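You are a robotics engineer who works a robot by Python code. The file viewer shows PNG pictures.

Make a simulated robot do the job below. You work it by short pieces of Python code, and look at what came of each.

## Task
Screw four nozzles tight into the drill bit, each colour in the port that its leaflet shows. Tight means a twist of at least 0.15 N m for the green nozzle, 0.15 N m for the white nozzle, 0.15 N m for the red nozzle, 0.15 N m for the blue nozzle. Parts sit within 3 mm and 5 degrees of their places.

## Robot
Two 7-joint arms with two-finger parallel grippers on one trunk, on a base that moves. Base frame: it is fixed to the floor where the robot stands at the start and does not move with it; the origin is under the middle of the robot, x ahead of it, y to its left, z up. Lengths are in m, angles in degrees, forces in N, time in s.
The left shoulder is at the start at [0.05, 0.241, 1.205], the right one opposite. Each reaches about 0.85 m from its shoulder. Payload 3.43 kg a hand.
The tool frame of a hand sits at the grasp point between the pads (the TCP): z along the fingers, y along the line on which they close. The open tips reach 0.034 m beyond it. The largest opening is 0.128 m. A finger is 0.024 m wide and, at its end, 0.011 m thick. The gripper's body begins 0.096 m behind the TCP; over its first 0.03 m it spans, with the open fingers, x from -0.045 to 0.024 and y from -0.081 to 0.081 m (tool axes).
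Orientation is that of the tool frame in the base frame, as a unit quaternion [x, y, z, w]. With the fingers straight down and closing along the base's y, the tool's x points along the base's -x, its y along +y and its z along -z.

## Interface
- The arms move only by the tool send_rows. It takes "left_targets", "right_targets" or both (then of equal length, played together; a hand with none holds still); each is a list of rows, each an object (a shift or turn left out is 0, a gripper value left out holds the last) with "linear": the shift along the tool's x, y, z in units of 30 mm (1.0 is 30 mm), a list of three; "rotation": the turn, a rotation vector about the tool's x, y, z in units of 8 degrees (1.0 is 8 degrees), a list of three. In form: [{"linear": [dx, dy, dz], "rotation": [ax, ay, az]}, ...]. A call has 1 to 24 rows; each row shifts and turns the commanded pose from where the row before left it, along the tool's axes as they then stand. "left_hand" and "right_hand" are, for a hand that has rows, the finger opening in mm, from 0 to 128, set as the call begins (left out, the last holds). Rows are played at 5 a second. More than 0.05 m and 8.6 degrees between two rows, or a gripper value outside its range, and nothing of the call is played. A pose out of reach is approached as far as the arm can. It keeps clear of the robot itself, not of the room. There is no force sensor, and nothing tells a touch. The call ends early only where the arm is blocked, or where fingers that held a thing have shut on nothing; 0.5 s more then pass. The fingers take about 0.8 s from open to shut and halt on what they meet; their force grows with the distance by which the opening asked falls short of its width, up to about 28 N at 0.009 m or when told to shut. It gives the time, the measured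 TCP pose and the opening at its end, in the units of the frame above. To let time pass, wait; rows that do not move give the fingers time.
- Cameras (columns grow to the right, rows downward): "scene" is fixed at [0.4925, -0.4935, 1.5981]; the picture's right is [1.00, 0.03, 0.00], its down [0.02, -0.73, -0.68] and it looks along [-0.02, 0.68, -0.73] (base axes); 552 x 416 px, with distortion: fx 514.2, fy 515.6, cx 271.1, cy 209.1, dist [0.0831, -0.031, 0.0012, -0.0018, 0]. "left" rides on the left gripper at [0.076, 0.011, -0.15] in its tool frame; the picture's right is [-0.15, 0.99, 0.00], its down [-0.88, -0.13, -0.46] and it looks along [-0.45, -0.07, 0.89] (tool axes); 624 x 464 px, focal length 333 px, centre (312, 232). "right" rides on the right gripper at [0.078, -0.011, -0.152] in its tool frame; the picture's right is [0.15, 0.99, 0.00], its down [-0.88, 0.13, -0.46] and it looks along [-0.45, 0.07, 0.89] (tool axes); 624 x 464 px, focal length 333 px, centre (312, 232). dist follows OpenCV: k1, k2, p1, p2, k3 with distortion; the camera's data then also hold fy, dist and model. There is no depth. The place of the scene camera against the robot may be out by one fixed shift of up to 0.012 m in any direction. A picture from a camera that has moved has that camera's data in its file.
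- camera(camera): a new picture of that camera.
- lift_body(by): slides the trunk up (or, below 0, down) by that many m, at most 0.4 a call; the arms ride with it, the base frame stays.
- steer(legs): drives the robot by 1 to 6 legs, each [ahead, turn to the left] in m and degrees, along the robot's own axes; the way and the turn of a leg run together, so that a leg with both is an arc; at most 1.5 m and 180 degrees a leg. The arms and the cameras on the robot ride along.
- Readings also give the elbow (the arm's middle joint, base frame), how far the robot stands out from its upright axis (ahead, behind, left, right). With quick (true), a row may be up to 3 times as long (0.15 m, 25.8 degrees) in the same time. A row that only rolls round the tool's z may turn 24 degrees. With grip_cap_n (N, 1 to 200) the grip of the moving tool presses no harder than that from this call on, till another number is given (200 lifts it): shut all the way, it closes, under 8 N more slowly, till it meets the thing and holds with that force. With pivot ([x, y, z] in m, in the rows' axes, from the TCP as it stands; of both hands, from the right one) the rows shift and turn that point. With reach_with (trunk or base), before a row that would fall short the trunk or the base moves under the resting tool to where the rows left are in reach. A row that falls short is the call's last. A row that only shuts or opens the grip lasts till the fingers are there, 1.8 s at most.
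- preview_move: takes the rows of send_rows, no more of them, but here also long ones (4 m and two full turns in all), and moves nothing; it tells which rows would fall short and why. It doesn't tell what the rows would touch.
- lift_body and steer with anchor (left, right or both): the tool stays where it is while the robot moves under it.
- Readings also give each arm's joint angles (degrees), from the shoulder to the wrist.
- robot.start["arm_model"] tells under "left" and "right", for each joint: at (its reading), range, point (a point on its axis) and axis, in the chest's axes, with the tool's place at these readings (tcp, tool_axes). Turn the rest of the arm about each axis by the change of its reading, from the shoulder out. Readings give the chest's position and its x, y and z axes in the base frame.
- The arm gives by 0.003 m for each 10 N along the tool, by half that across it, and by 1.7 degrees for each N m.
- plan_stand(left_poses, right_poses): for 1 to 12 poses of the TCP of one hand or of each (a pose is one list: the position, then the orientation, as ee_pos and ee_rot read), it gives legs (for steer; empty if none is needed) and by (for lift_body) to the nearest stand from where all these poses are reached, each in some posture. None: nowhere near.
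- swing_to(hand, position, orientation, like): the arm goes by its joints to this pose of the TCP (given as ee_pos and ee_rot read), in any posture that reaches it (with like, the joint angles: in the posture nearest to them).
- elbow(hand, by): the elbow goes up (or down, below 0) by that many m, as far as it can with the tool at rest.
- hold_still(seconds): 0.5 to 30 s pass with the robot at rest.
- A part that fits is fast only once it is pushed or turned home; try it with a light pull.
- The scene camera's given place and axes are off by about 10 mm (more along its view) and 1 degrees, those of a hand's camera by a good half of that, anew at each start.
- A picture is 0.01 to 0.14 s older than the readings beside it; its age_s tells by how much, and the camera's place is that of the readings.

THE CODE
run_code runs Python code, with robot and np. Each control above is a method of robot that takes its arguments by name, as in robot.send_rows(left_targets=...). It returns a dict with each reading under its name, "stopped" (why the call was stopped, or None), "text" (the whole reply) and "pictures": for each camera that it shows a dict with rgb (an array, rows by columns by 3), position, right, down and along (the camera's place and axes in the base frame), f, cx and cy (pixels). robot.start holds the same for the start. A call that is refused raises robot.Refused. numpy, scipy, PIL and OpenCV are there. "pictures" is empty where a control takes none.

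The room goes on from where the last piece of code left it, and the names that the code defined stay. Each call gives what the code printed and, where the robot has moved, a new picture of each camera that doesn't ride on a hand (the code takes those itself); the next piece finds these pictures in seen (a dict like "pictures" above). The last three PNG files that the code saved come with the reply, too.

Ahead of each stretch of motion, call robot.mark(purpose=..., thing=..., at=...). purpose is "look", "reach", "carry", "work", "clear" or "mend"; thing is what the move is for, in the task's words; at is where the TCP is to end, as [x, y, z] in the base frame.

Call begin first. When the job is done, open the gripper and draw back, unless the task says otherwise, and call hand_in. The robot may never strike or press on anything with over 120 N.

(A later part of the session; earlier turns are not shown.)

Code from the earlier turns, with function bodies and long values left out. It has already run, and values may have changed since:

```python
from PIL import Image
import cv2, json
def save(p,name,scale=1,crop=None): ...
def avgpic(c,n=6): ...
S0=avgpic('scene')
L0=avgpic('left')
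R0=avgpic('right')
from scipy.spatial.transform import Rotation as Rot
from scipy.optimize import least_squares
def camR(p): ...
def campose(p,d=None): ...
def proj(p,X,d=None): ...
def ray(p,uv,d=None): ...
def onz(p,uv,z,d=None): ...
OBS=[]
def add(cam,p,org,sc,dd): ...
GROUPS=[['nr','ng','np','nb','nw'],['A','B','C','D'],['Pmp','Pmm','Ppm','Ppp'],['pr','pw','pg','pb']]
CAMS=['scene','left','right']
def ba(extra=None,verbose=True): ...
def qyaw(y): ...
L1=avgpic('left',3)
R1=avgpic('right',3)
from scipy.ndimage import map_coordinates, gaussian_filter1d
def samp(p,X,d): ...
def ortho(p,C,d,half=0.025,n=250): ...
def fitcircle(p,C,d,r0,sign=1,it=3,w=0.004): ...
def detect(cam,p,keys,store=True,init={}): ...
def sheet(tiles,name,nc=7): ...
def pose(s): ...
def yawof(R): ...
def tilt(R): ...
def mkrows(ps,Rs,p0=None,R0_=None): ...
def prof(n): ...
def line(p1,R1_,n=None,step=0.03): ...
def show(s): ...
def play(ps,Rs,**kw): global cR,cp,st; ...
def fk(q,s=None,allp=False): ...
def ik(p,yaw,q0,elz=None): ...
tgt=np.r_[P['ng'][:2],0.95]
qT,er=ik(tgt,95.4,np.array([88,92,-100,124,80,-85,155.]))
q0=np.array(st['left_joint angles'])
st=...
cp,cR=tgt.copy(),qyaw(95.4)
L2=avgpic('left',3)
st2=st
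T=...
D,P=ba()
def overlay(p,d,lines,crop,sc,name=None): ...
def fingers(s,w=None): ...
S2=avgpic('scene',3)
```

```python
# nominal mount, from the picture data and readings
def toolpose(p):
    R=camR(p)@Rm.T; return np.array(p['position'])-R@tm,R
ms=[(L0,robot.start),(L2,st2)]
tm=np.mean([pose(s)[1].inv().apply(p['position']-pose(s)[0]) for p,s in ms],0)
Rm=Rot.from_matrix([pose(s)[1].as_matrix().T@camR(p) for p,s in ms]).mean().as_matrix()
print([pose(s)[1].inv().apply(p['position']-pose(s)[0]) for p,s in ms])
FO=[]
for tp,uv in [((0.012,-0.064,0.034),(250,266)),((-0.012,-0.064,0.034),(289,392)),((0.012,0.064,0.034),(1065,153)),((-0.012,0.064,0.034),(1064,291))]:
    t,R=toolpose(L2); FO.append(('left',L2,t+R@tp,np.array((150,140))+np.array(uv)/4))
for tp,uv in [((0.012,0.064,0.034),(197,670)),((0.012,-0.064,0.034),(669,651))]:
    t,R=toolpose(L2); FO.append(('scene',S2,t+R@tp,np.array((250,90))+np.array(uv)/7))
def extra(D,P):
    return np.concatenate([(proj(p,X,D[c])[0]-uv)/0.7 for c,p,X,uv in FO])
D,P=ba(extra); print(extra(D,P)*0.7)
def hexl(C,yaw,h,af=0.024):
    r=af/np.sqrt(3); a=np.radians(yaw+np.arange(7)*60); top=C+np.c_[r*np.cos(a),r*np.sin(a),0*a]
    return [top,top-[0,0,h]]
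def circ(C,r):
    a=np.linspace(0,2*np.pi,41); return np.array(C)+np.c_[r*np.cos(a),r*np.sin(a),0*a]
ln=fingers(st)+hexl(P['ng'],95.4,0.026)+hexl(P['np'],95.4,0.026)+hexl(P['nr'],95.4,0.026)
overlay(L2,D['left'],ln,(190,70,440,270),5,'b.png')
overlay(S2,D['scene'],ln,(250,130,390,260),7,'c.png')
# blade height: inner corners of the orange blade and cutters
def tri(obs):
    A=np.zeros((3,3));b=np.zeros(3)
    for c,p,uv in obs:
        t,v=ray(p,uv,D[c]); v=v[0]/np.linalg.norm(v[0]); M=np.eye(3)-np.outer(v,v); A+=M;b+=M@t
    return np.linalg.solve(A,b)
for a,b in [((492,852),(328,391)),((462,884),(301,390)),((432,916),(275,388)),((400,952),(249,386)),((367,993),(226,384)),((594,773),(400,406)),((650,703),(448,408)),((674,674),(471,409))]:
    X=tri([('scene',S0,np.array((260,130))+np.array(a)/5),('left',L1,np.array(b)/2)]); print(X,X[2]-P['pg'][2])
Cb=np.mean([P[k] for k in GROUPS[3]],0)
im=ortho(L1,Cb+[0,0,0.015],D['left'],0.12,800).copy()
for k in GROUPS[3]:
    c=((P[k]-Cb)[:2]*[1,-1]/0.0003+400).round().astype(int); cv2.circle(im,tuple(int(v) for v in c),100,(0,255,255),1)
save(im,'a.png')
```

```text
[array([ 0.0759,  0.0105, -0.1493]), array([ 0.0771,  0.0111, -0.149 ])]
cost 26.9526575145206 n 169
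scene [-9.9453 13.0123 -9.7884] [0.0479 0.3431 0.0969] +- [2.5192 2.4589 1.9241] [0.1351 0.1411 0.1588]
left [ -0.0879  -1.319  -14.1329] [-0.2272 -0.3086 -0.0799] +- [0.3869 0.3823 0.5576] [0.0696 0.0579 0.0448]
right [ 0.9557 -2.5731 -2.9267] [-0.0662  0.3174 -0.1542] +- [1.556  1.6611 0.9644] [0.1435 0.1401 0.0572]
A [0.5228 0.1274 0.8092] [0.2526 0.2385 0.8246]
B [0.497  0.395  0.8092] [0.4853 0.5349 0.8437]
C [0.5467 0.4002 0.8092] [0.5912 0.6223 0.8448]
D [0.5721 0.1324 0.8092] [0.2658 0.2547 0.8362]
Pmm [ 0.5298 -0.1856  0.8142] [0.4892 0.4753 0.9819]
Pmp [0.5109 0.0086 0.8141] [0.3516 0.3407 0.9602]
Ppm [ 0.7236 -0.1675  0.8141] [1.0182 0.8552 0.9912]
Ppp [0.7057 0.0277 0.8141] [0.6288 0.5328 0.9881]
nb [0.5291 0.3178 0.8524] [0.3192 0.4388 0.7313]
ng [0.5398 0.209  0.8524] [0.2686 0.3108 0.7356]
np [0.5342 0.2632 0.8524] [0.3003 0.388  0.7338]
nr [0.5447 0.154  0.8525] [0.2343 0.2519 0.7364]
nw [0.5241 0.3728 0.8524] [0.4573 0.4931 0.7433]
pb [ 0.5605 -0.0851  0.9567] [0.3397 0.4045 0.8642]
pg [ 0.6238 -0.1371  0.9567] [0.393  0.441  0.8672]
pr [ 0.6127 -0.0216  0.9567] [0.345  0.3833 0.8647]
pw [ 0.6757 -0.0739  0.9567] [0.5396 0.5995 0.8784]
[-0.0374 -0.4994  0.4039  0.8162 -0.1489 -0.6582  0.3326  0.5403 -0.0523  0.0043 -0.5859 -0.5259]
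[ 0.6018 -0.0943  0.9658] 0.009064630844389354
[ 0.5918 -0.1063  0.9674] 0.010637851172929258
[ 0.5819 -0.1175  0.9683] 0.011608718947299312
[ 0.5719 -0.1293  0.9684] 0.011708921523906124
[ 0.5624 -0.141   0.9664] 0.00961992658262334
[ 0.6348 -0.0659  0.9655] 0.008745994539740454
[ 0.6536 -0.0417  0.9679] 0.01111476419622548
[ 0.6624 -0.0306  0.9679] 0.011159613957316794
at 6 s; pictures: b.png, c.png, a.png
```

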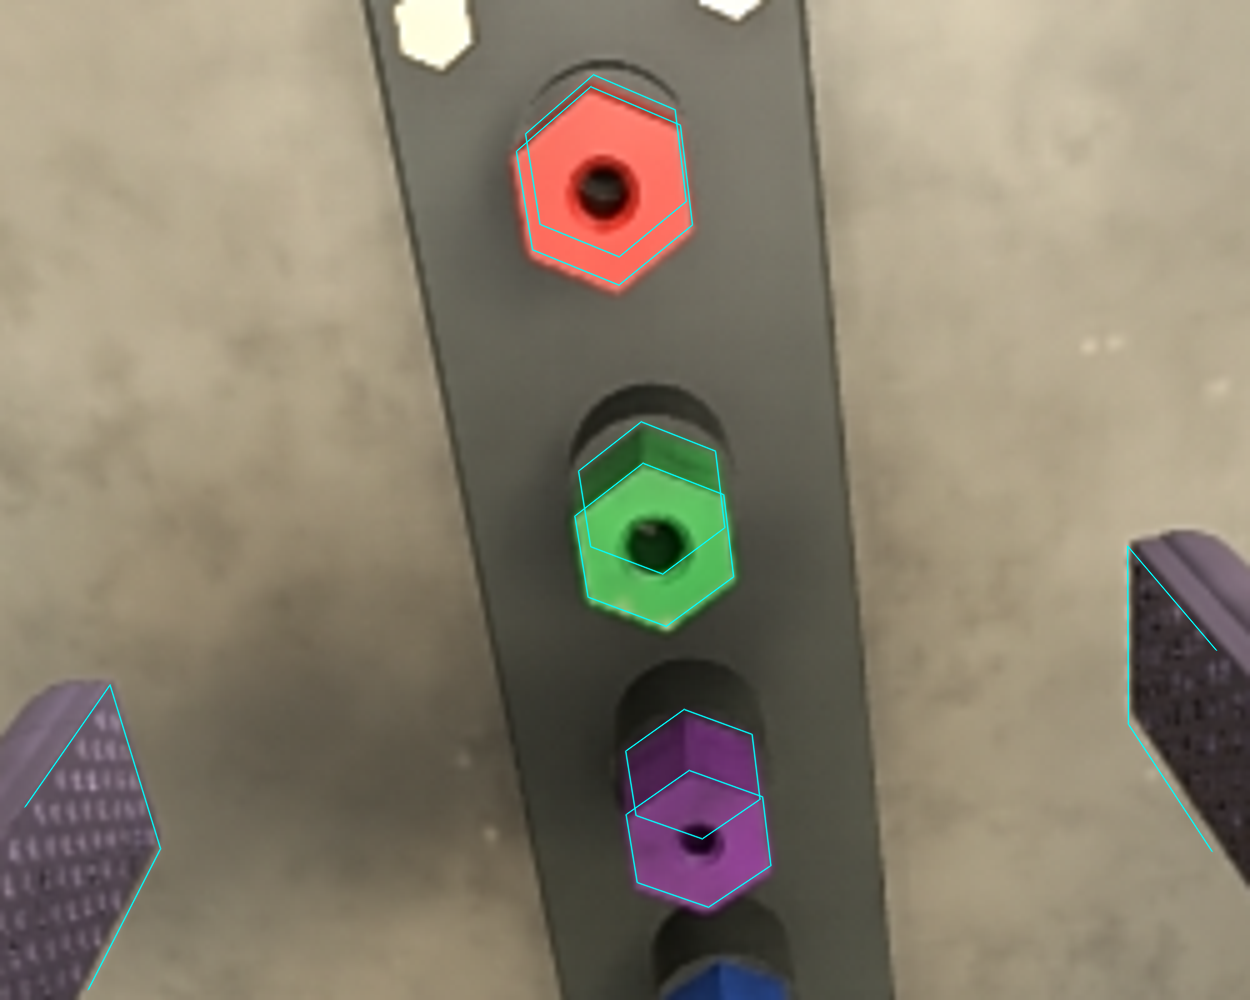

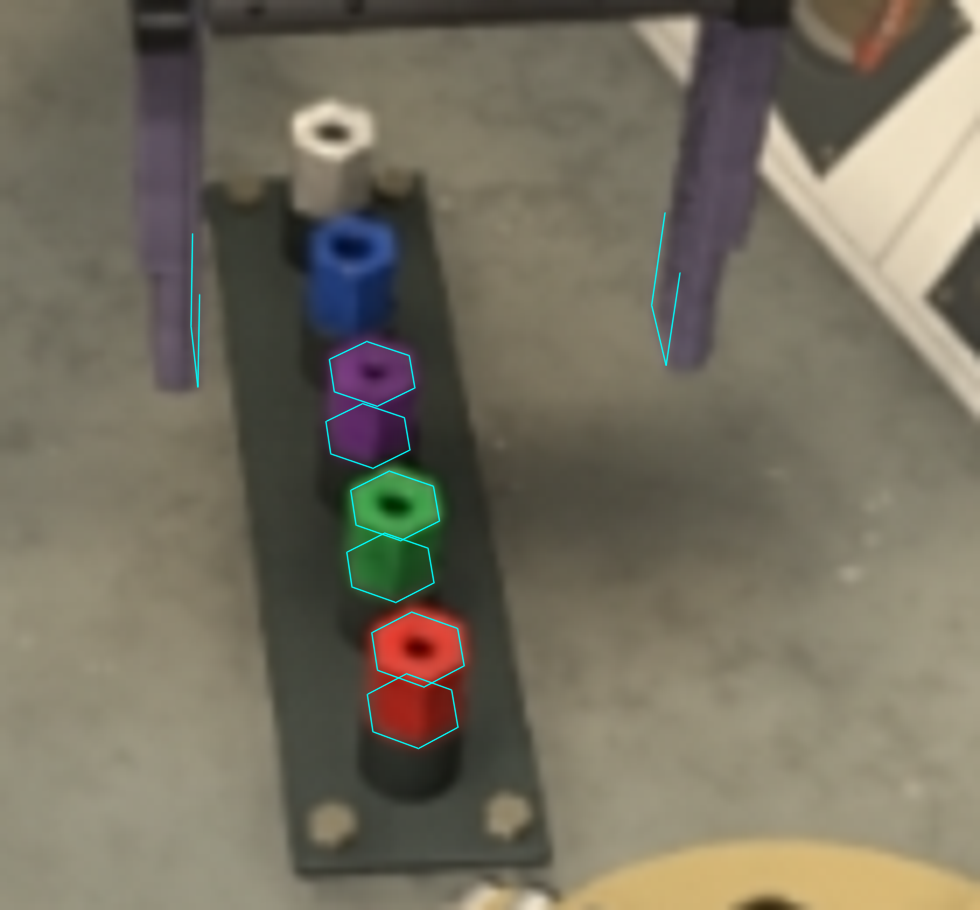

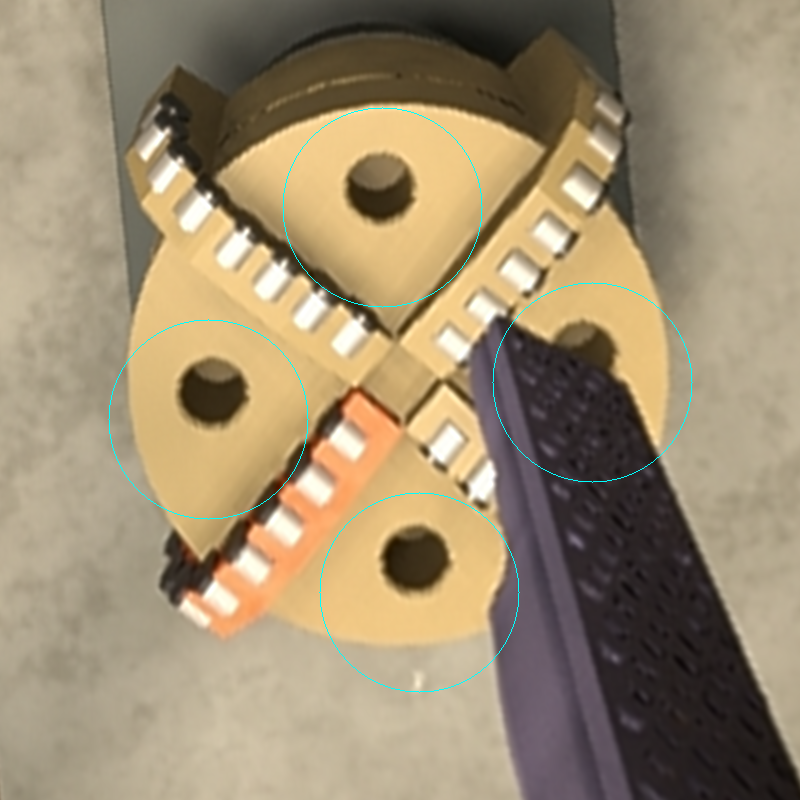

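```python
GD=0.015
g=P['ng']+[0,0,0.034-GD]
robot.mark(purpose='reach',thing='green nozzle',at=[float(v) for v in g])
play(*line(g,qyaw(95.4),step=0.022),left_hand=40)
L3=avgpic('left',3); st3=st
print(toolpose(L3)[0],toolpose(L2)[0])
T=detect('left',L3,['nr','ng','np','A','D'])
ln=fingers(st)+hexl(P['ng'],95.4,0.026)+hexl(P['np'],95.4,0.026)+hexl(P['nr'],95.4,0.026)
overlay(L3,D['left'],ln,(190,50,440,330),4,'b.png');
```

```text
t 7.9 pos [0.5398 0.2084 0.8697] err mm [ 0.  -0.6 -1.7] yaw 95.1 (err -0.29) tilt [-0.25  0.23] grip 0.0406 q [75.9, 94.8, -97.7, 125.6, 78.0, -72.1, 155.9] stop None
[0.5408 0.2083 0.8718] [0.5448 0.208  0.9496]
left nr uv [301.94 129.86] shift mm [0.08 1.83] r 4.59 e 0.38
left ng uv [316.94 223.52] shift mm [-0.08  2.16] r 4.82 e 0.33
left np uv [328.56 295.71] shift mm [0.29 2.82] r 3.08 e 0.20
left A uv [336.97  68.88] shift mm [0.2  1.81] r 6.09 e 0.25
left D uv [256.26  82.76] shift mm [0.58 1.74] r 6.02 e 0.26
at 8 s; pictures: scene, b.png
```

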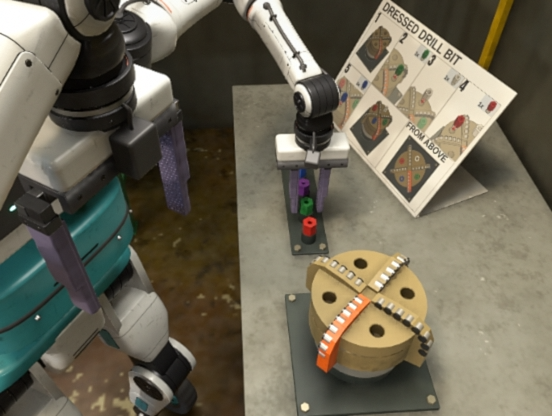

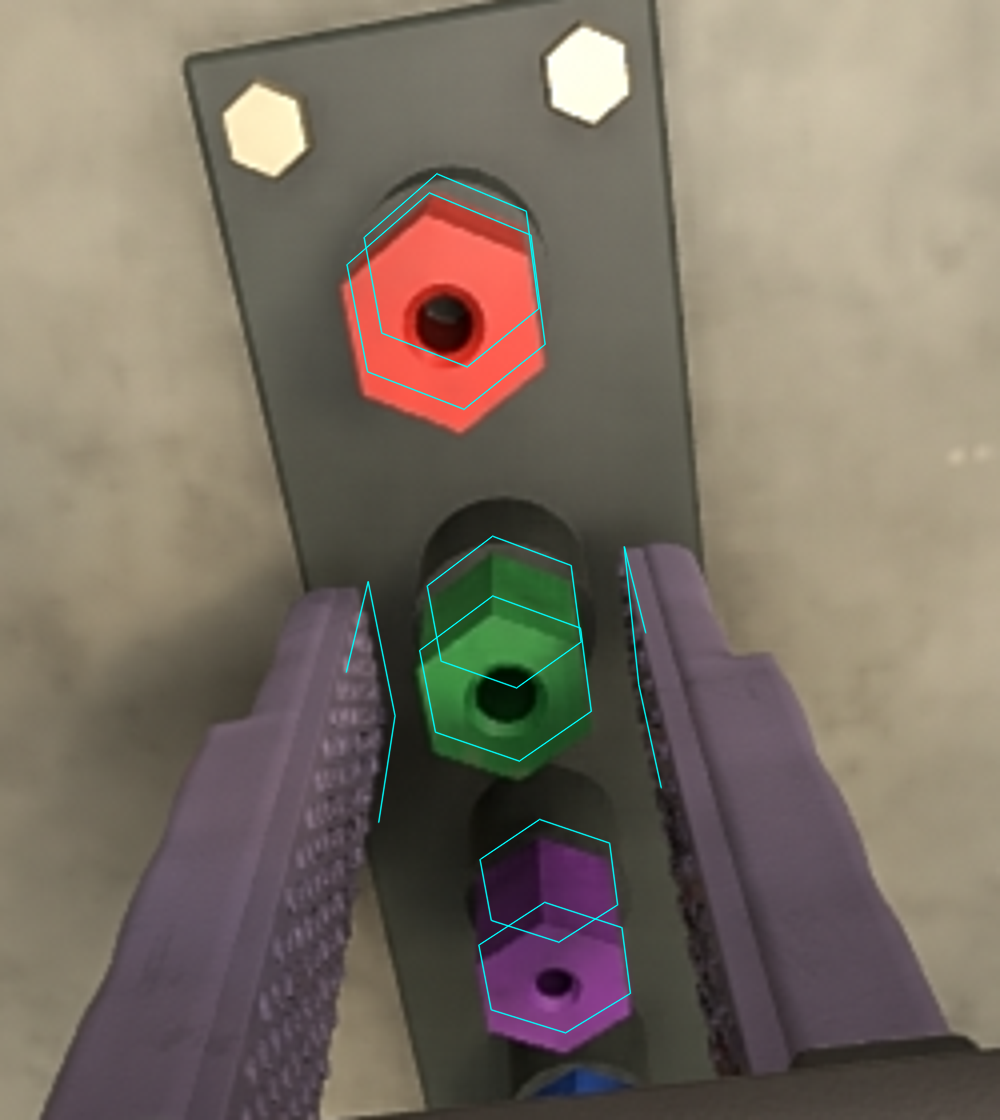

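```python
def fithex(p,C,d,yaw,col,h=0.026,sides=range(6),it=3):
    # fit the top face's outline
    x=np.array([C[0],C[1],yaw,0.012])
    for k in range(it):
        Q=[];N=[]
        for i in sides:
            a=np.radians(x[2]+30+60*i); n=np.array([np.cos(a),np.sin(a)]); e=np.array([-n[1],n[0]])
            w=0.003 if k==0 else 0.0015
            rs=np.linspace(x[3]-w,x[3]+w,41)
            for s_ in np.linspace(-0.005,0.005,7):
                xy=x[:2]+np.outer(rs,n)+e*s_; I=samp(p,np.c_[xy,np.full(41,C[2])],d)
                G=np.linalg.norm(gaussian_filter1d(I,2,axis=0,order=1),axis=1); Q.append(xy[G.argmax()]); N.append(i)
        Q=np.array(Q);N=np.array(N)
        def r(x):
            a=np.radians(x[2]+30+60*N); return np.r_[((Q[:,0]-x[0])*np.cos(a)+(Q[:,1]-x[1])*np.sin(a)-x[3])*1000,(x[3]-0.0121)*300]
        s=least_squares(r,x,loss='soft_l1',f_scale=0.1,x_scale=[.001,.001,5,.001]); x=s.x
    return np.array([x[0],x[1],C[2]]),x[2],2*x[3],np.median(np.abs(s.fun))
def tool_of(p,X):
    t,R=toolpose(p); return R.T@(X-t)
for i in range(2):
    L3=avgpic('left',3); t,R=toolpose(L3); print(t,yawof(Rot.from_matrix(R)),tilt(Rot.from_matrix(R)))
for p in (L2,L3):
    t,R=toolpose(p); print(t,yawof(Rot.from_matrix(R)),tilt(Rot.from_matrix(R)))
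    for k in ['nr','ng','np']:
        C,y,af,e=fithex(p,P[k],D['left'],95.4,k); print(k,((C-P[k])*1000).round(2),round(y,1),round(af*1000,2),round(e,2),'tool',(tool_of(p,C)*1000).round(2))
T=detect('left',L3,['nr','ng','np','A','D'],store=False)
```

```text
[0.5408 0.2083 0.8718] 95.27398361478694 [-0.1418  0.1915]
[0.5408 0.2083 0.8718] 95.27398361478694 [-0.1418  0.1915]
[0.5448 0.208  0.9496] 95.42461162234272 [ 0.0355 -0.0428]
nr [0.31 0.87 0.  ] 95.5 24.49 0.07 tool [52.79  4.82 97.17]
ng [-0.07  0.63  0.  ] 95.3 24.41 0.07 tool [-2.2   4.99 97.18]
np [0.02 1.13 0.  ] 95.3 24.3 0.07 tool [-57.24   5.24  97.16]
[0.5408 0.2083 0.8718] 95.27398361478694 [-0.1418  0.1915]
nr [0.61 2.81 0.  ] 95.7 24.72 0.07 tool [51.71  0.2  19.15]
ng [0.27 3.24 0.  ] 95.7 24.57 0.06 tool [-3.94  0.41 19.41]
np [0.31 4.28 0.  ] 95.1 24.58 0.06 tool [-59.53   0.8   19.63]
left nr uv [301.91 129.8 ] shift mm [0.09 1.8 ] r 4.48 e 0.33
left ng uv [316.93 223.55] shift mm [-0.08  2.18] r 4.81 e 0.33
left np uv [328.57 295.7 ] shift mm [0.29 2.8 ] r 3.09 e 0.20
left A uv [336.98  68.9 ] shift mm [0.19 1.83] r 6.14 e 0.25
left D uv [256.25  82.79] shift mm [0.59 1.76] r 6.06 e 0.27
at 8 s; pictures: none, as the robot has not moved
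```

```python
def dethex(cam,p,keys,yaw=95.4):
    for k in keys:
        C,y,af,e=fithex(p,P[k],D[cam],yaw,k); uv=proj(p,C,D[cam])[0]
        OBS[:]=[o for o in OBS if not (o[1] is p and o[2]==k)]; OBS.append((cam,p,k,uv))
keep=[S0,L0,R0,L1,R1,L2]
OBS[:]=[o for o in OBS if any(o[1] is p for p in keep)]
dethex('left',L2,['nr','ng','np','nb']); dethex('left',L3,['nr','ng','np']); detect('left',L3,['A','D'])
FT=[(tp,np.array((150,140))+np.array(uv)/4) for tp,uv in [((0.012,-0.064,0.034),(250,266)),((-0.012,-0.064,0.034),(289,392)),((0.012,0.064,0.034),(1065,153)),((-0.012,0.064,0.034),(1064,291))]]
FS=[(tp,np.array((250,90))+np.array(uv)/7) for tp,uv in [((0.012,0.064,0.034),(197,670)),((0.012,-0.064,0.034),(669,651))]]
tm=np.array([0.076,0.011,-0.15])
ms=[(L0,robot.start),(L2,st2),(L3,st3)]
Rm=Rot.from_matrix([pose(s)[1].as_matrix().T@camR(p) for p,s in ms]).mean().as_matrix()
# extra pose evidence per left picture: (pos,rot,sd_pos,sd_deg)
EV=[(L0,[pose(robot.start)]),(L1,[(np.array([0.6614,0.0923,1.1854]),Rot.from_quat([0.242,0.97,0,0]))]),(L2,[pose(st2),(tgt,qyaw(95.4))]),(L3,[pose(st3),(g,qyaw(95.4))])]
def withpose(p,t,R):
    q=dict(p); M=R@Rm; q['position']=t+R@tm; q['right'],q['down'],q['along']=M.T; return q
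def ba2(verbose=True):
    names=sorted({o[2] for o in OBS}); pl=[e[0] for e in EV]+[R0,R1]; nn=18+3*len(names)
    x0=np.r_[np.concatenate([D[c] for c in CAMS]),np.concatenate([P[n] for n in names]),np.zeros(6*len(pl))]
    tps=[toolpose(p) for p in pl]
    def unpack(x):
        Q={}
        for i,p in enumerate(pl):
            e=x[nn+6*i:nn+6*i+6]; t,R=tps[i]; t=t+e[:3]; R=Rot.from_rotvec(e[3:]).as_matrix()@R; Q[id(p)]=(withpose(p,t,R),t,R)
        return {c:x[6*i:6*i+6] for i,c in enumerate(CAMS)},{n:x[18+3*i:21+3*i] for i,n in enumerate(names)},Q
    def res(x):
        D,P,Q=unpack(x); r=[]
        for c,p,k,uv in OBS: r+=list((proj(Q[id(p)][0] if id(p) in Q else p,P[k],D[c])[0]-uv)/(0.5 if (k[0]=='n' and (c!='left' or p is L0)) else 0.25))
        for c in CAMS:
            s=1 if c=='scene' else 0.6
            r+=list(D[c][:3]/(np.array([0.008,0.008,0.016])*s))+list(D[c][3:]/np.radians(0.8*s))
        for g_ in GROUPS:
            zs=np.array([P[k][2] for k in g_ if k in P]); r+=list((zs-zs.mean())/0.0002)
        e=x[nn:].reshape(-1,6); r+=list((e[:,:3]/0.0007).ravel())+list((e[:,3:]/np.radians(0.1)).ravel())
        for p,evs in EV:
            _,t,R=Q[id(p)]
            for j,(a,B) in enumerate(evs): r+=list((t-a)/(0.0007,0.001)[j])+list((B.inv()*Rot.from_matrix(R)).as_rotvec()/np.radians((0.1,0.3)[j]))
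        q,t,R=Q[id(L2)]
        for tp,uv in FT: r+=list((proj(q,t+R@tp,D['left'])[0]-uv)/0.7)
        for tp,uv in FS: r+=list((proj(S2,t+R@tp,D['scene'])[0]-uv)/0.7)
        return np.array(r)
    s=least_squares(res,x0,x_scale=0.01,max_nfev=8)
    D_,P_,Q=unpack(s.x); sd=np.sqrt(np.diag(np.linalg.pinv(s.jac.T@s.jac)))
    if verbose:
        print('cost',s.cost,len(s.fun),len(s.x))
        for i,c in enumerate(CAMS): print(c,D_[c][:3]*1000,np.degrees(D_[c][3:]),'+-',sd[6*i:6*i+3]*1000,np.degrees(sd[6*i+3:6*i+6]))
        for i,n in enumerate(names): print(n,P_[n],sd[18+3*i:21+3*i]*1000)
        for p,evs in EV:
            _,t,R=Q[id(p)]; print('pose',t,round(yawof(Rot.from_matrix(R)),2),tilt(Rot.from_matrix(R)).round(2),'pic',((toolpose(p)[0]-t)*1000).round(1),[((a-t)*1000).round(1) for a,B in evs])
    return D_,P_,Q
D,P,Q=ba2()
print(tool_of(Q[id(L3)][0],P['ng'])*1000)
for s in (st2,st3): print(fk(s['left_joint angles'],s)[0],s['chest position'])
```

```text
left A uv [336.98  68.9 ] shift mm [0.19 1.83] r 6.14 e 0.25
left D uv [256.25  82.79] shift mm [0.59 1.76] r 6.06 e 0.27
cost 25.598592520529213 251 105
scene [-10.4533  11.4017  -9.7557] [ 0.038   0.3579 -0.0829] +- [2.3975 2.2033 2.1735] [0.1202 0.1343 0.1523]
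left [ -0.7047  -2.2136 -13.7783] [-0.2582 -0.1802 -0.1227] +- [0.5076 0.4438 0.6303] [0.0947 0.1051 0.1008]
right [ 3.0728 -1.6742 -4.3781] [-0.0097  0.2464 -0.1874] +- [1.6624 1.8098 1.3501] [0.1699 0.1567 0.1254]
A [0.5227 0.1285 0.8106] [0.3854 0.3591 0.931 ]
B [0.4962 0.3958 0.8105] [0.6165 0.6159 0.9467]
C [0.5459 0.4008 0.8106] [0.6718 0.6438 0.9489]
D [0.5718 0.1334 0.8106] [0.3947 0.3651 0.9443]
Pmm [ 0.5305 -0.1842  0.8146] [0.8398 0.7775 1.1099]
Pmp [0.5112 0.0101 0.8145] [0.5488 0.49   1.0743]
Ppm [ 0.7246 -0.1654  0.8145] [1.166  0.9618 1.1112]
Ppp [0.7056 0.0295 0.8145] [0.7441 0.6382 1.1095]
nb [0.5286 0.3189 0.8539] [0.469  0.6275 0.8537]
ng [0.5395 0.2101 0.8539] [0.3604 0.4078 0.8538]
np [0.534  0.2645 0.8539] [0.3815 0.5115 0.8499]
nr [0.5448 0.1555 0.8539] [0.3692 0.3588 0.8564]
nw [0.5232 0.3736 0.8539] [0.7443 0.7486 0.8615]
pb [ 0.5608 -0.0832  0.9572] [0.644  0.6047 0.9234]
pg [ 0.6239 -0.1352  0.9573] [0.7609 0.7022 0.9355]
pr [ 0.6128 -0.0197  0.9573] [0.5665 0.533  0.9203]
pw [ 0.676  -0.0718  0.9572] [0.7418 0.7194 0.9403]
pose [0.4536 0.3689 1.186 ] 0.0 [0.04 0.01] pic [-0.1 -0.1 -0.4] [array([-0.3,  0.5,  0.2])]
pose [0.6612 0.0922 1.1859] -27.99 [-0.04  0.04] pic [ 0.1 -0.8  0.3] [array([ 0.2,  0.1, -0.5])]
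pose [0.5448 0.2088 0.9496] 95.32 [-0.01  0.01] pic [ 0.3 -1.3 -0.8] [array([ 0.4, -0.1,  0.2]), array([-0.6,  0.7,  0.4])]
pose [0.5404 0.2077 0.8703] 95.19 [-0.2   0.21] pic [0.7 0.1 0.7] [array([-0.6,  0.7, -0.6]), array([-0.7,  1.3,  1.1])]
[-2.4017  0.6965 16.3751]
[0.5432 0.2089 0.9491] [0.0868, -0.0223, 1.2042]
[0.5388 0.2084 0.8692] [0.087, -0.0224, 1.2042]
at 8 s; pictures: none, as the robot has not moved
```

```python
g2=cp+cR.apply([-0.0024,0.0006,-0.0018])
robot.mark(purpose='reach',thing='green nozzle',at=[float(v) for v in g2])
play([g2],[cR]); play([g2],[cR],left_hand=0)
L4=avgpic('left',3)
# camera in tool frame: treat the tool as standing at the origin, yaw 0, pointing down
RT=qyaw(0).as_matrix()
def tf(p): return withpose(p,np.zeros(3),RT)
def t2w(v): return RT@np.array(v,float)
def look(p,depth,name='b.png',sides=range(6)):
    q=tf(p); C,y,af,e=fithex(q,t2w([0,0,depth]),D['left'],0,'',sides=sides)
    print('nozzle in tool',(t2w(C)*1000).round(2),'yaw %.1f af %.2f e %.2f'%(y,af*1000,e))
    fs=fingers(dict(left_ee_pos=[0,0,0],left_ee_rot=[0,1,0,0],left_grip_width=st['left_grip_width']))
    overlay(q,D['left'],hexl(C,y,0.026)+fs,(230,140,400,310),6,name); return t2w(C),y
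look(L4,0.0182)
for k in ['nr','np']:
    C,y,af,e=fithex(L4,P[k],D['left'],95.4,k); print(k,((C-P[k])*1000).round(2),round(y,1),round(af*1000,2),round(e,2),'tool',(tool_of(L4,C)*1000).round(2))
```

```text
t 8.6 pos [0.54   0.2117 0.8733] err mm [1.1 0.4 0.1] yaw 95.3 (err -0.13) tilt [-0.17  0.15] grip 0.0406 q [76.0, 95.7, -97.4, 126.0, 78.2, -72.2, 155.3] stop None
t 9.1 pos [0.5402 0.2117 0.8734] err mm [1.3 0.4 0.2] yaw 95.3 (err -0.13) tilt [-0.17  0.15] grip 0.0234 q [76.0, 95.7, -97.4, 126.0, 78.2, -72.1, 155.3] stop None
nozzle in tool [ 1.27  0.06 18.2 ] yaw 0.5 af 24.12 e 0.09
nr [-0.63 -1.54  0.  ] 95.6 24.21 0.07 tool [55.84 -0.27 17.76]
np [-0.39 -2.13  0.  ] 95.2 23.89 0.09 tool [-53.07   0.31  17.92]
at 9 s; pictures: scene, b.png
```

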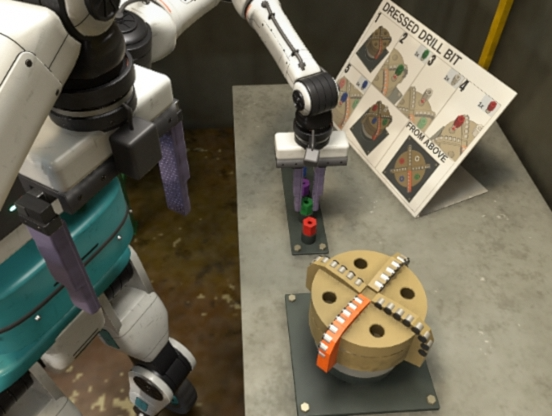

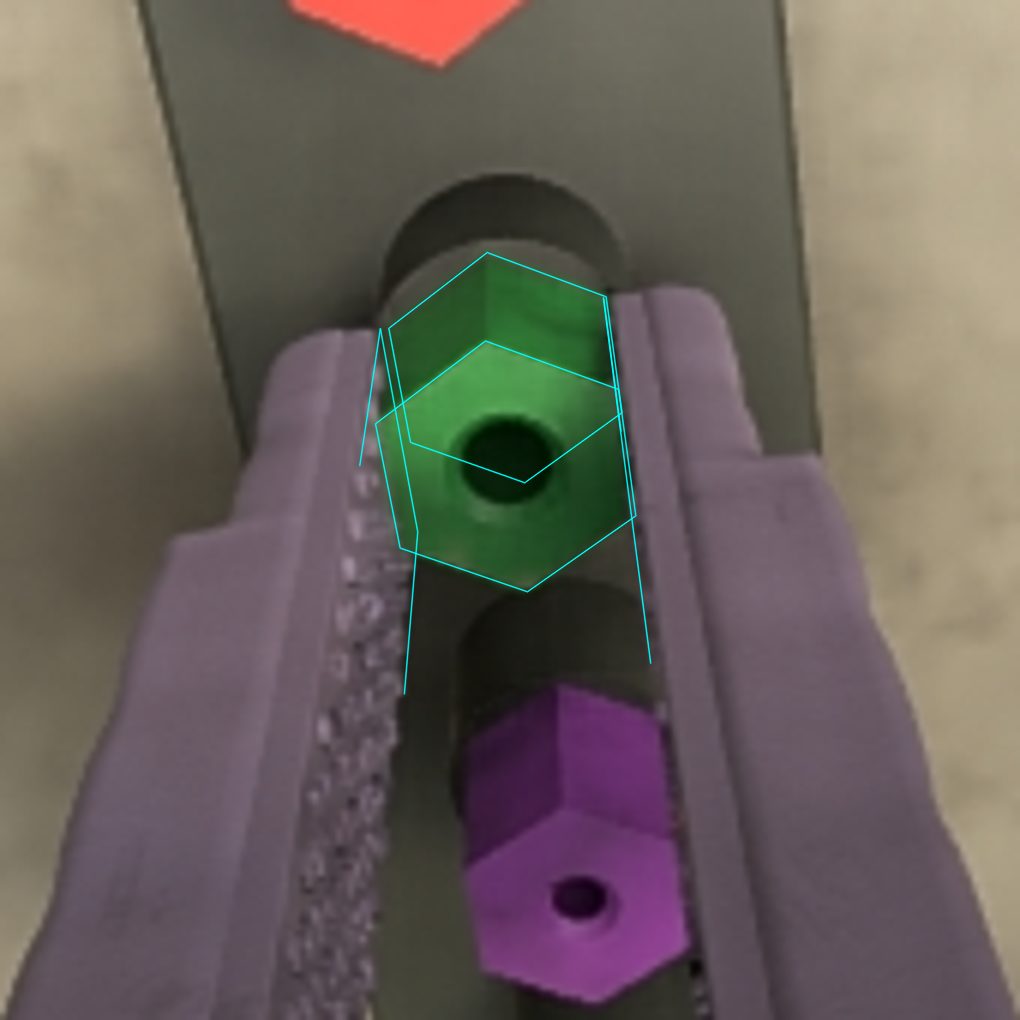

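```python
def curve(way,y0,y1,step=0.04,rad=0.05,f0=0.1,f1=0.95,n=None):
    W=[cp]+[np.array(w,float) for w in way]; pts=[W[0]]
    rads=rad if np.iterable(rad) else [rad]*(len(W)-2)
    for (a,b,c),rd in zip(zip(W,W[1:],W[2:]),rads):
        la,lc=np.linalg.norm(a-b),np.linalg.norm(c-b); A=b+(a-b)/la*min(rd,la/2); C=b+(c-b)/lc*min(rd,lc/2)
        pts+=[(1-t)**2*A+2*t*(1-t)*b+t*t*C for t in np.linspace(0,1,20)]
    pts=np.array(pts+[W[-1]]); s=np.r_[0,np.cumsum(np.linalg.norm(np.diff(pts,axis=0),axis=1))]
    def gen(n):
        u=prof(n); ys=y0+(y1-y0)*np.clip((u-f0)/(f1-f0),0,1); return u,ys
    if n is None:
        n=2
        while True:
            u,ys=gen(n)
            if np.diff(np.r_[0,u]).max()*s[-1]<=step and np.abs(np.diff(np.r_[y0,ys])).max()<8.4: break
            n+=1
    u,ys=gen(n)
    return [np.array([np.interp(a*s[-1],s,pts[:,i]) for i in range(3)]) for a in u],[qyaw(y) for y in ys]
h=np.r_[P['pg'][:2],1.04]
ps,Rs=curve([np.r_[cp[:2],0.98],[0.565,0.10,1.07],np.r_[h[:2]+[-0.005,0.02],1.07],h],95.4,85,rad=[0.04,0.06,0.03])
print(len(ps),np.array(ps)); pv=robot.preview_move(left_targets=mkrows(ps,Rs))['text']; print(pv)
if pv.startswith('every'):
    robot.mark(purpose='carry',thing='green nozzle',at=[float(v) for v in h])
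    play(ps,Rs); st5=st; c5=(cp,cR)
```

```text
15 [[ 0.5389  0.2113  0.8881]
 [ 0.5389  0.2113  0.9177]
 [ 0.5392  0.2102  0.9548]
 [ 0.5425  0.1962  0.9886]
 [ 0.5487  0.1697  1.0136]
 [ 0.5553  0.1412  1.0365]
 [ 0.5627  0.1102  1.0553]
 [ 0.5711  0.0759  1.0666]
 [ 0.58    0.0401  1.07  ]
 [ 0.589   0.0041  1.07  ]
 [ 0.5981 -0.0319  1.07  ]
 [ 0.6071 -0.0679  1.07  ]
 [ 0.6161 -0.1038  1.0682]
 [ 0.6219 -0.127   1.0522]
 [ 0.6239 -0.1352  1.04  ]]
every row is in reach
t 12.6 pos [ 0.6253 -0.1347  1.041 ] err mm [1.4 0.5 1. ] yaw 85.1 (err 0.06) tilt [-0.09 -0.24] grip 0.0235 q [95.0, 29.3, -84.5, 81.0, 93.3, -98.4, 165.4] stop None
at 13 s; pictures: scene
```

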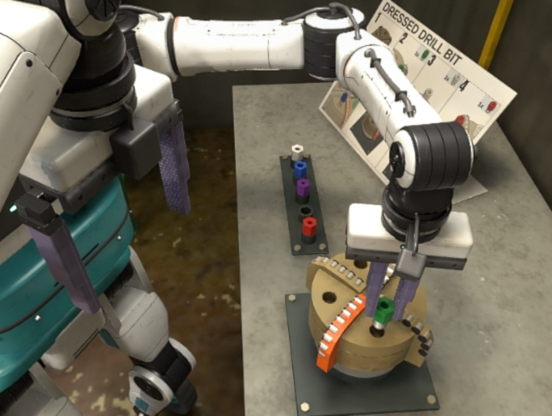

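```python
L5=avgpic('left',3); S5=avgpic('scene',3); R5=avgpic('right',3)
save(L5,'a.png',2); save(S5,'b.png',6,(300,200,460,380)); save(R5,'c.png',2)
```

```text
at 13 s; pictures: a.png, b.png, c.png
```

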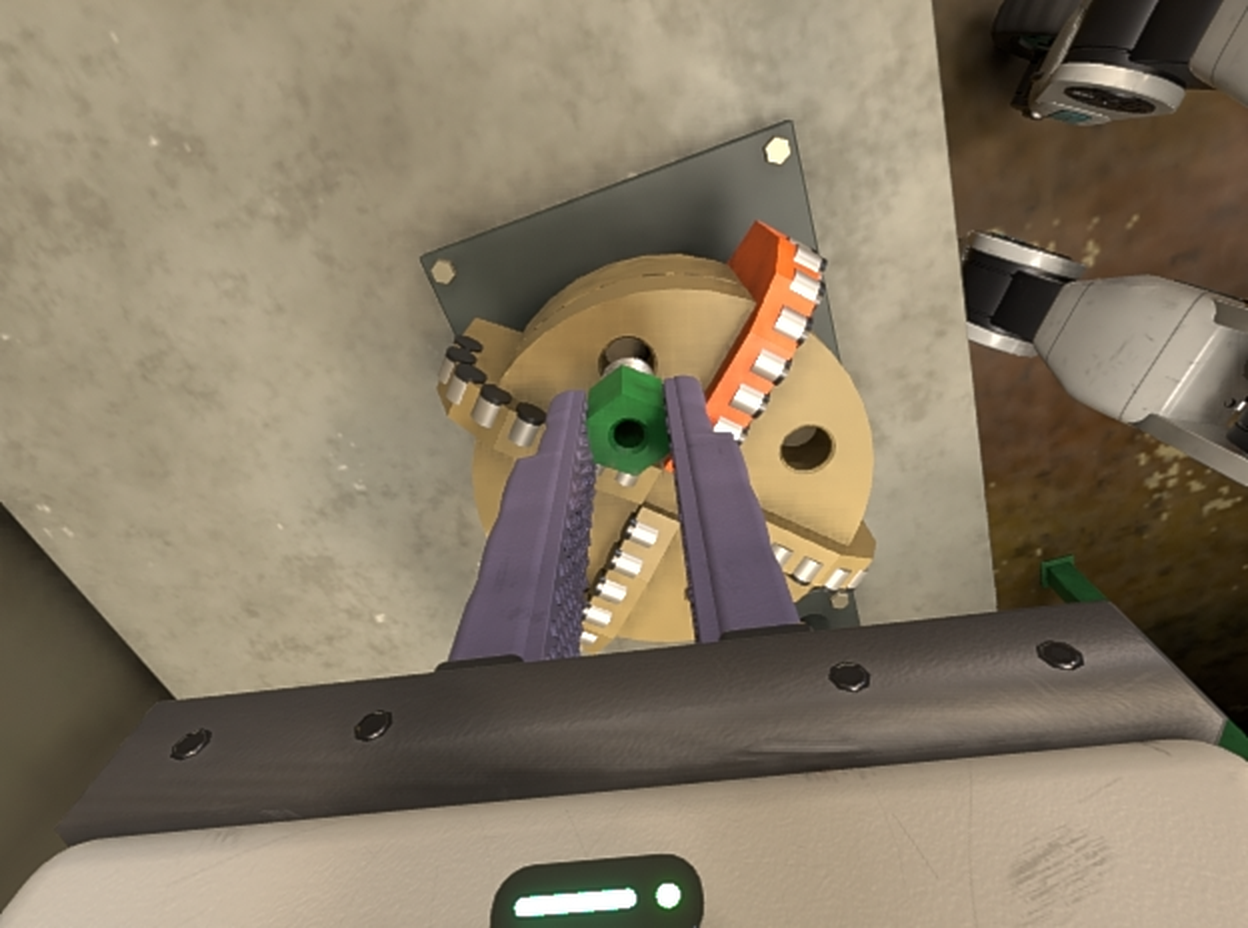

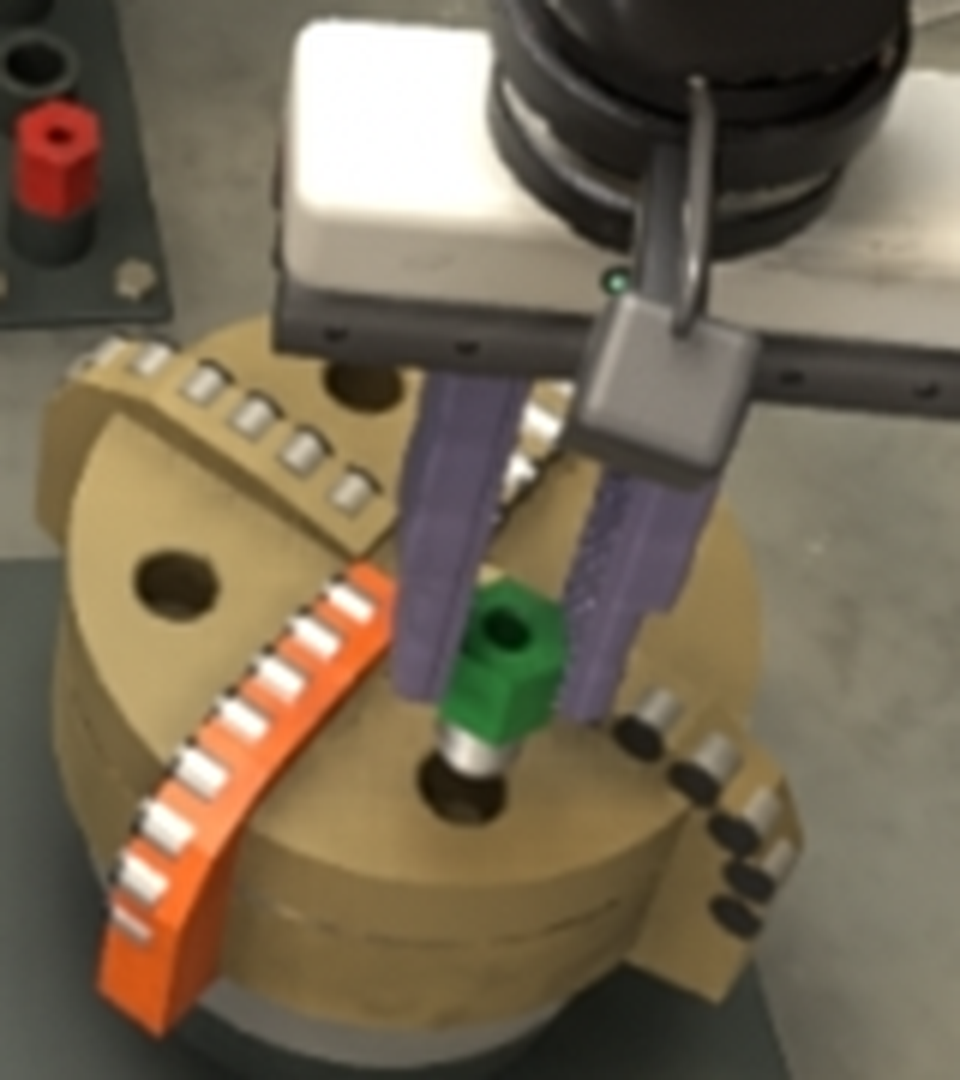

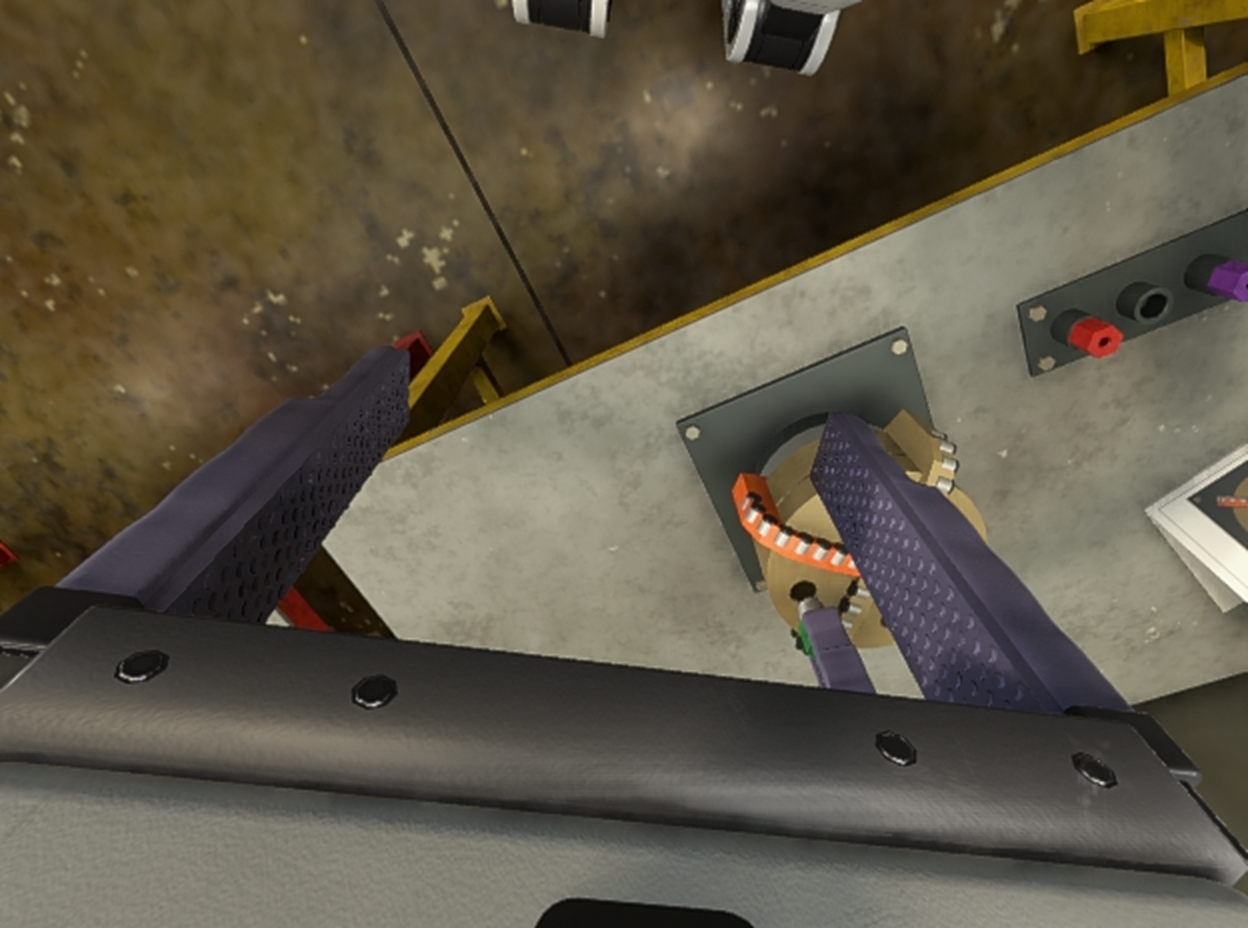

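```python
def fitarc(p,C,d,r0,a0,a1,sign=1,fixr=True,it=3,w=0.003):
    C=np.array(C,float); n=40; th=np.radians(np.linspace(a0,a1,n)); r=r0
    for k in range(it):
        rs=np.linspace(r-w,r+w,61)
        X=C+np.stack([np.outer(np.cos(th),rs),np.outer(np.sin(th),rs),np.zeros((n,61))],-1)
        I=samp(p,X.reshape(-1,3),d).reshape(n,61,3)@[0.3,0.59,0.11]
        G=sign*gaussian_filter1d(I,2,axis=1,order=1); Q_=X[np.arange(n),G.argmax(1),:2]
        s=least_squares(lambda x:np.r_[(np.hypot(*(Q_-x[:2]).T)-x[2])*1000,(x[2]-r0)*(1e5 if fixr else 1)],[C[0],C[1],r],loss='soft_l1',f_scale=0.2,x_scale=0.001)
        C[:2]=s.x[:2]; r=s.x[2]; w=max(w*0.6,0.0015)
    return C,r,np.median(np.abs(s.fun))
T=detect('left',L5,['pb','Pmm','Ppm'],init=dict(pb=(403.5,224),Pmm=(388.5,75),Ppm=(221,136)))
C,r,e=fitarc(L5,P['pg'],D['left'],0.0104,-95-85,-95+85); print(C,r,e)
OBS.append(('left',L5,'pg',proj(L5,C,D['left'])[0]))
EV.append((L5,[pose(st5),c5]))
D,P,Q=ba2()
q5=Q[id(L5)][0]
print('port in tool',tool_of(q5,P['pg'])*1000)
nt,_=look(L5,0.019)
t,R=toolpose(q5); N=t+R@nt
ln=hexl(N,85,0.026)+[circ(N-[0,0,0.044],0.009),circ(P['pg'],0.0103),circ(P['pb'],0.0103)]
overlay(q5,D['left'],ln,(270,150,370,250),10,'a.png')
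overlay(S5,D['scene'],ln,(350,285,410,345),14,'b.png')
overlay(withpose(R5,*Q[id(R1)][1:]),D['right'],ln,(380,280,430,330),14,'c.png');
```

```text
left pb uv [403.15 224.12] shift mm [ 0.71 -3.04] r 10.20 e 0.25
left Pmm uv [389.02  75.42] shift mm [ 0.81 -2.42] r 6.14 e 0.27
left Ppm uv [221.38 136.22] shift mm [ 0.34 -2.05] r 6.07 e 0.38
[ 0.6241 -0.1382  0.9573] 0.010400156866389664 0.1414693735341862
cost 33.545933960629284 277 111
scene [-10.723   13.6195 -12.6498] [ 0.111   0.3661 -0.1253] +- [1.7559 1.5853 1.562 ] [0.0905 0.1008 0.1099]
left [ -0.8613  -2.1793 -13.9087] [-0.2607 -0.1352 -0.1342] +- [0.4149 0.4125 0.6242] [0.0869 0.0786 0.074 ]
right [ 1.3282 -2.0082 -4.8888] [ 0.0015  0.3062 -0.155 ] +- [1.4495 1.7389 1.2074] [0.1676 0.141  0.1056]
A [0.5228 0.1282 0.8093] [0.3421 0.3304 0.8136]
B [0.4962 0.3963 0.8094] [0.5778 0.5654 0.8402]
C [0.546  0.4014 0.8094] [0.625  0.5952 0.8416]
D [0.5721 0.1332 0.8093] [0.3415 0.3301 0.8293]
Pmm [ 0.5308 -0.1856  0.8128] [0.5226 0.5187 0.8722]
Pmp [0.5114 0.0095 0.8128] [0.4123 0.4071 0.8528]
Ppm [ 0.7258 -0.1665  0.8128] [0.6435 0.5714 0.8877]
Ppp [0.7064 0.029  0.8128] [0.5833 0.5188 0.8861]
nb [0.5287 0.3193 0.853 ] [0.4509 0.5967 0.7859]
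ng [0.5396 0.2101 0.853 ] [0.3432 0.3895 0.7838]
np [0.534  0.2648 0.853 ] [0.3697 0.4872 0.7822]
nr [0.5449 0.1554 0.853 ] [0.3302 0.333  0.7841]
nw [0.5232 0.374  0.853 ] [0.7237 0.7285 0.7932]
pb [ 0.5611 -0.0842  0.9559] [0.3922 0.4108 0.71  ]
pg [ 0.6245 -0.1366  0.9559] [0.4434 0.4382 0.7311]
pr [ 0.6132 -0.0205  0.956 ] [0.3831 0.3971 0.7233]
pw [ 0.6768 -0.0728  0.9559] [0.5058 0.5339 0.739 ]
pose [0.4535 0.3691 1.186 ] -0.02 [0.01 0.02] pic [ 0.1 -0.3 -0.5] [array([-0.2,  0.3,  0.2])]
pose [0.6614 0.0921 1.1861] -27.97 [-0.03  0.02] pic [-0.1 -0.7  0.2] [array([ 0. ,  0.2, -0.7])]
pose [0.5449 0.2086 0.9495] 95.32 [ 0. -0.] pic [ 0.1 -1.1 -0.7] [array([0.3, 0.1, 0.3]), array([-0.8,  1. ,  0.5])]
pose [0.5405 0.2074 0.87  ] 95.2 [-0.19  0.21] pic [0.6 0.4 0.9] [array([-0.7,  1. , -0.3]), array([-0.8,  1.6,  1.4])]
pose [ 0.6245 -0.1344  1.0403] 85.14 [-0.13 -0.18] pic [-0.1 -0.7 -0.9] [array([ 0.8, -0.3,  0.7]), array([-0.6, -0.7, -0.3])]
port in tool [ 1.9036 -0.3197 84.4264]
nozzle in tool [ 0.88  0.04 19.  ] yaw 0.6 af 24.05 e 0.13
at 13 s; pictures: a.png, b.png, c.png
```

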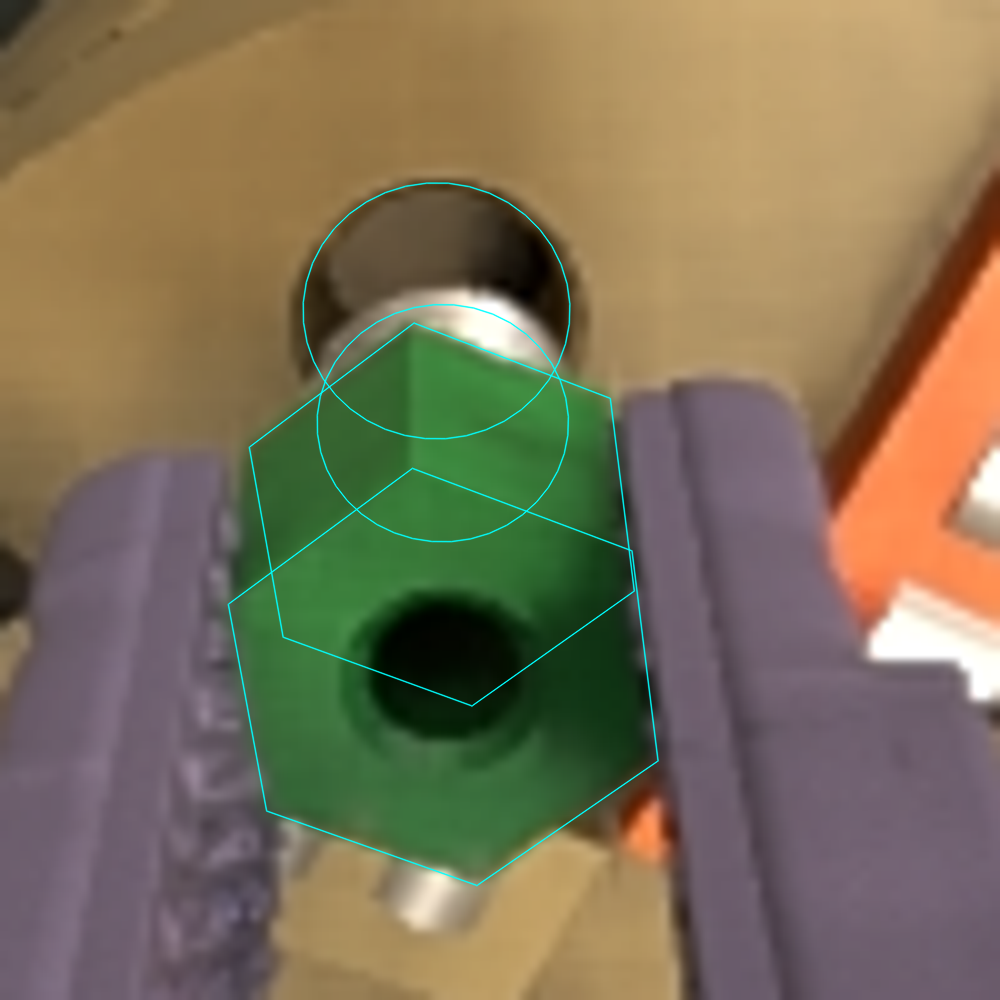

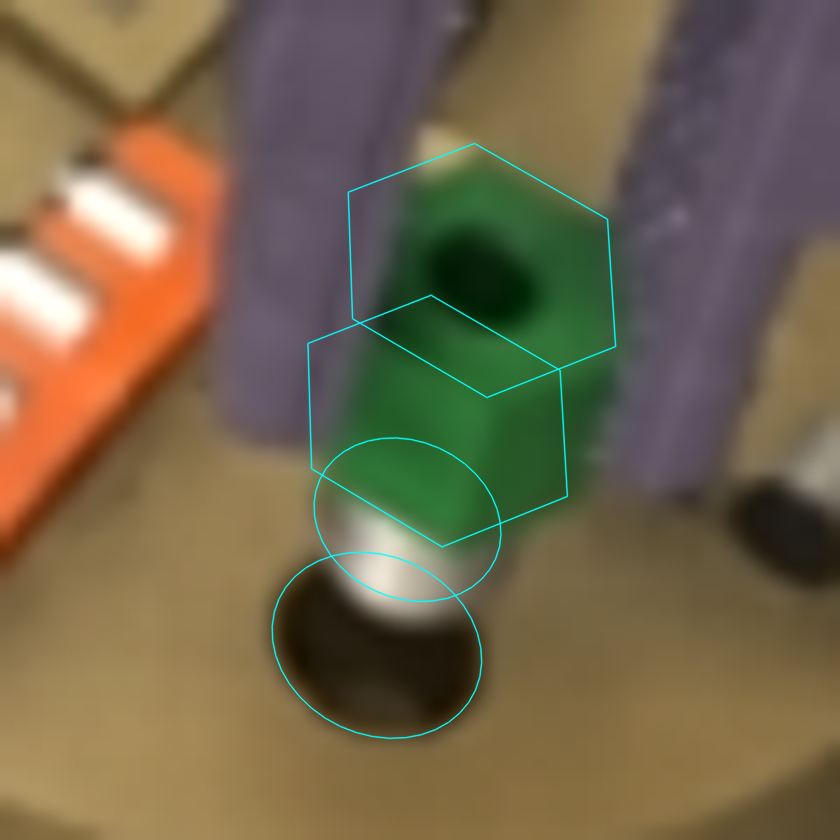

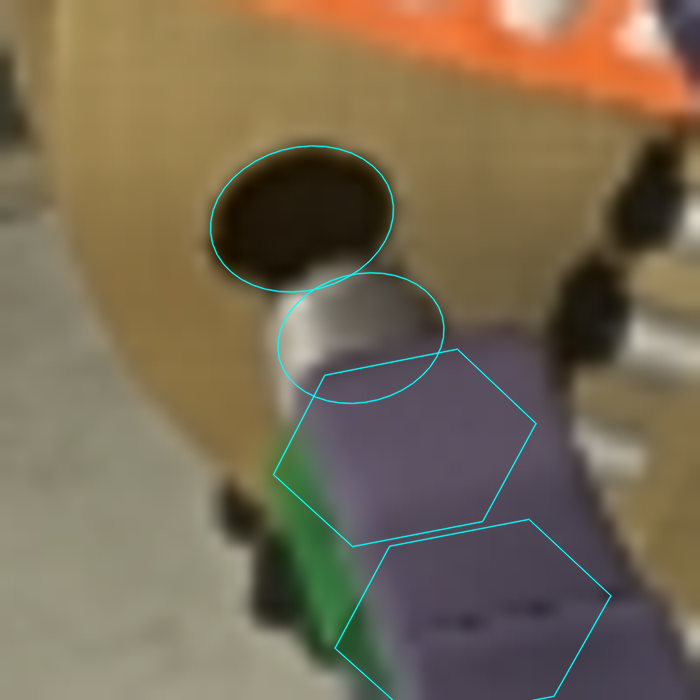

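```python
ts=[]
for k in ['pg','pb']:
    t_=ortho(q5,P[k],D['left'],0.02,600).copy()
    for r in (0.010,0.012): cv2.circle(t_,(300,300),int(r/0.04*600),(0,255,255),1)
    ts.append(t_)
sheet(ts,'a.png')
C,r,e=fitarc(q5,P['pg'],D['left'],0.011,-95-105,-95+105,fixr=False); print((C-P['pg'])*1000,r,e,tool_of(q5,C)*1000)
C,r,e=fitarc(q5,P['pb'],D['left'],0.011,0,355,fixr=False); print((C-P['pb'])*1000,r,e)
```

```text
[0.1863 0.7536 0.    ] 0.011261813581285056 0.14201057873509254 [ 1.137  -0.4415 84.4237]
[0.0474 0.0206 0.    ] 0.010275938480341168 0.09265454212141824
at 13 s; pictures: a.png
```

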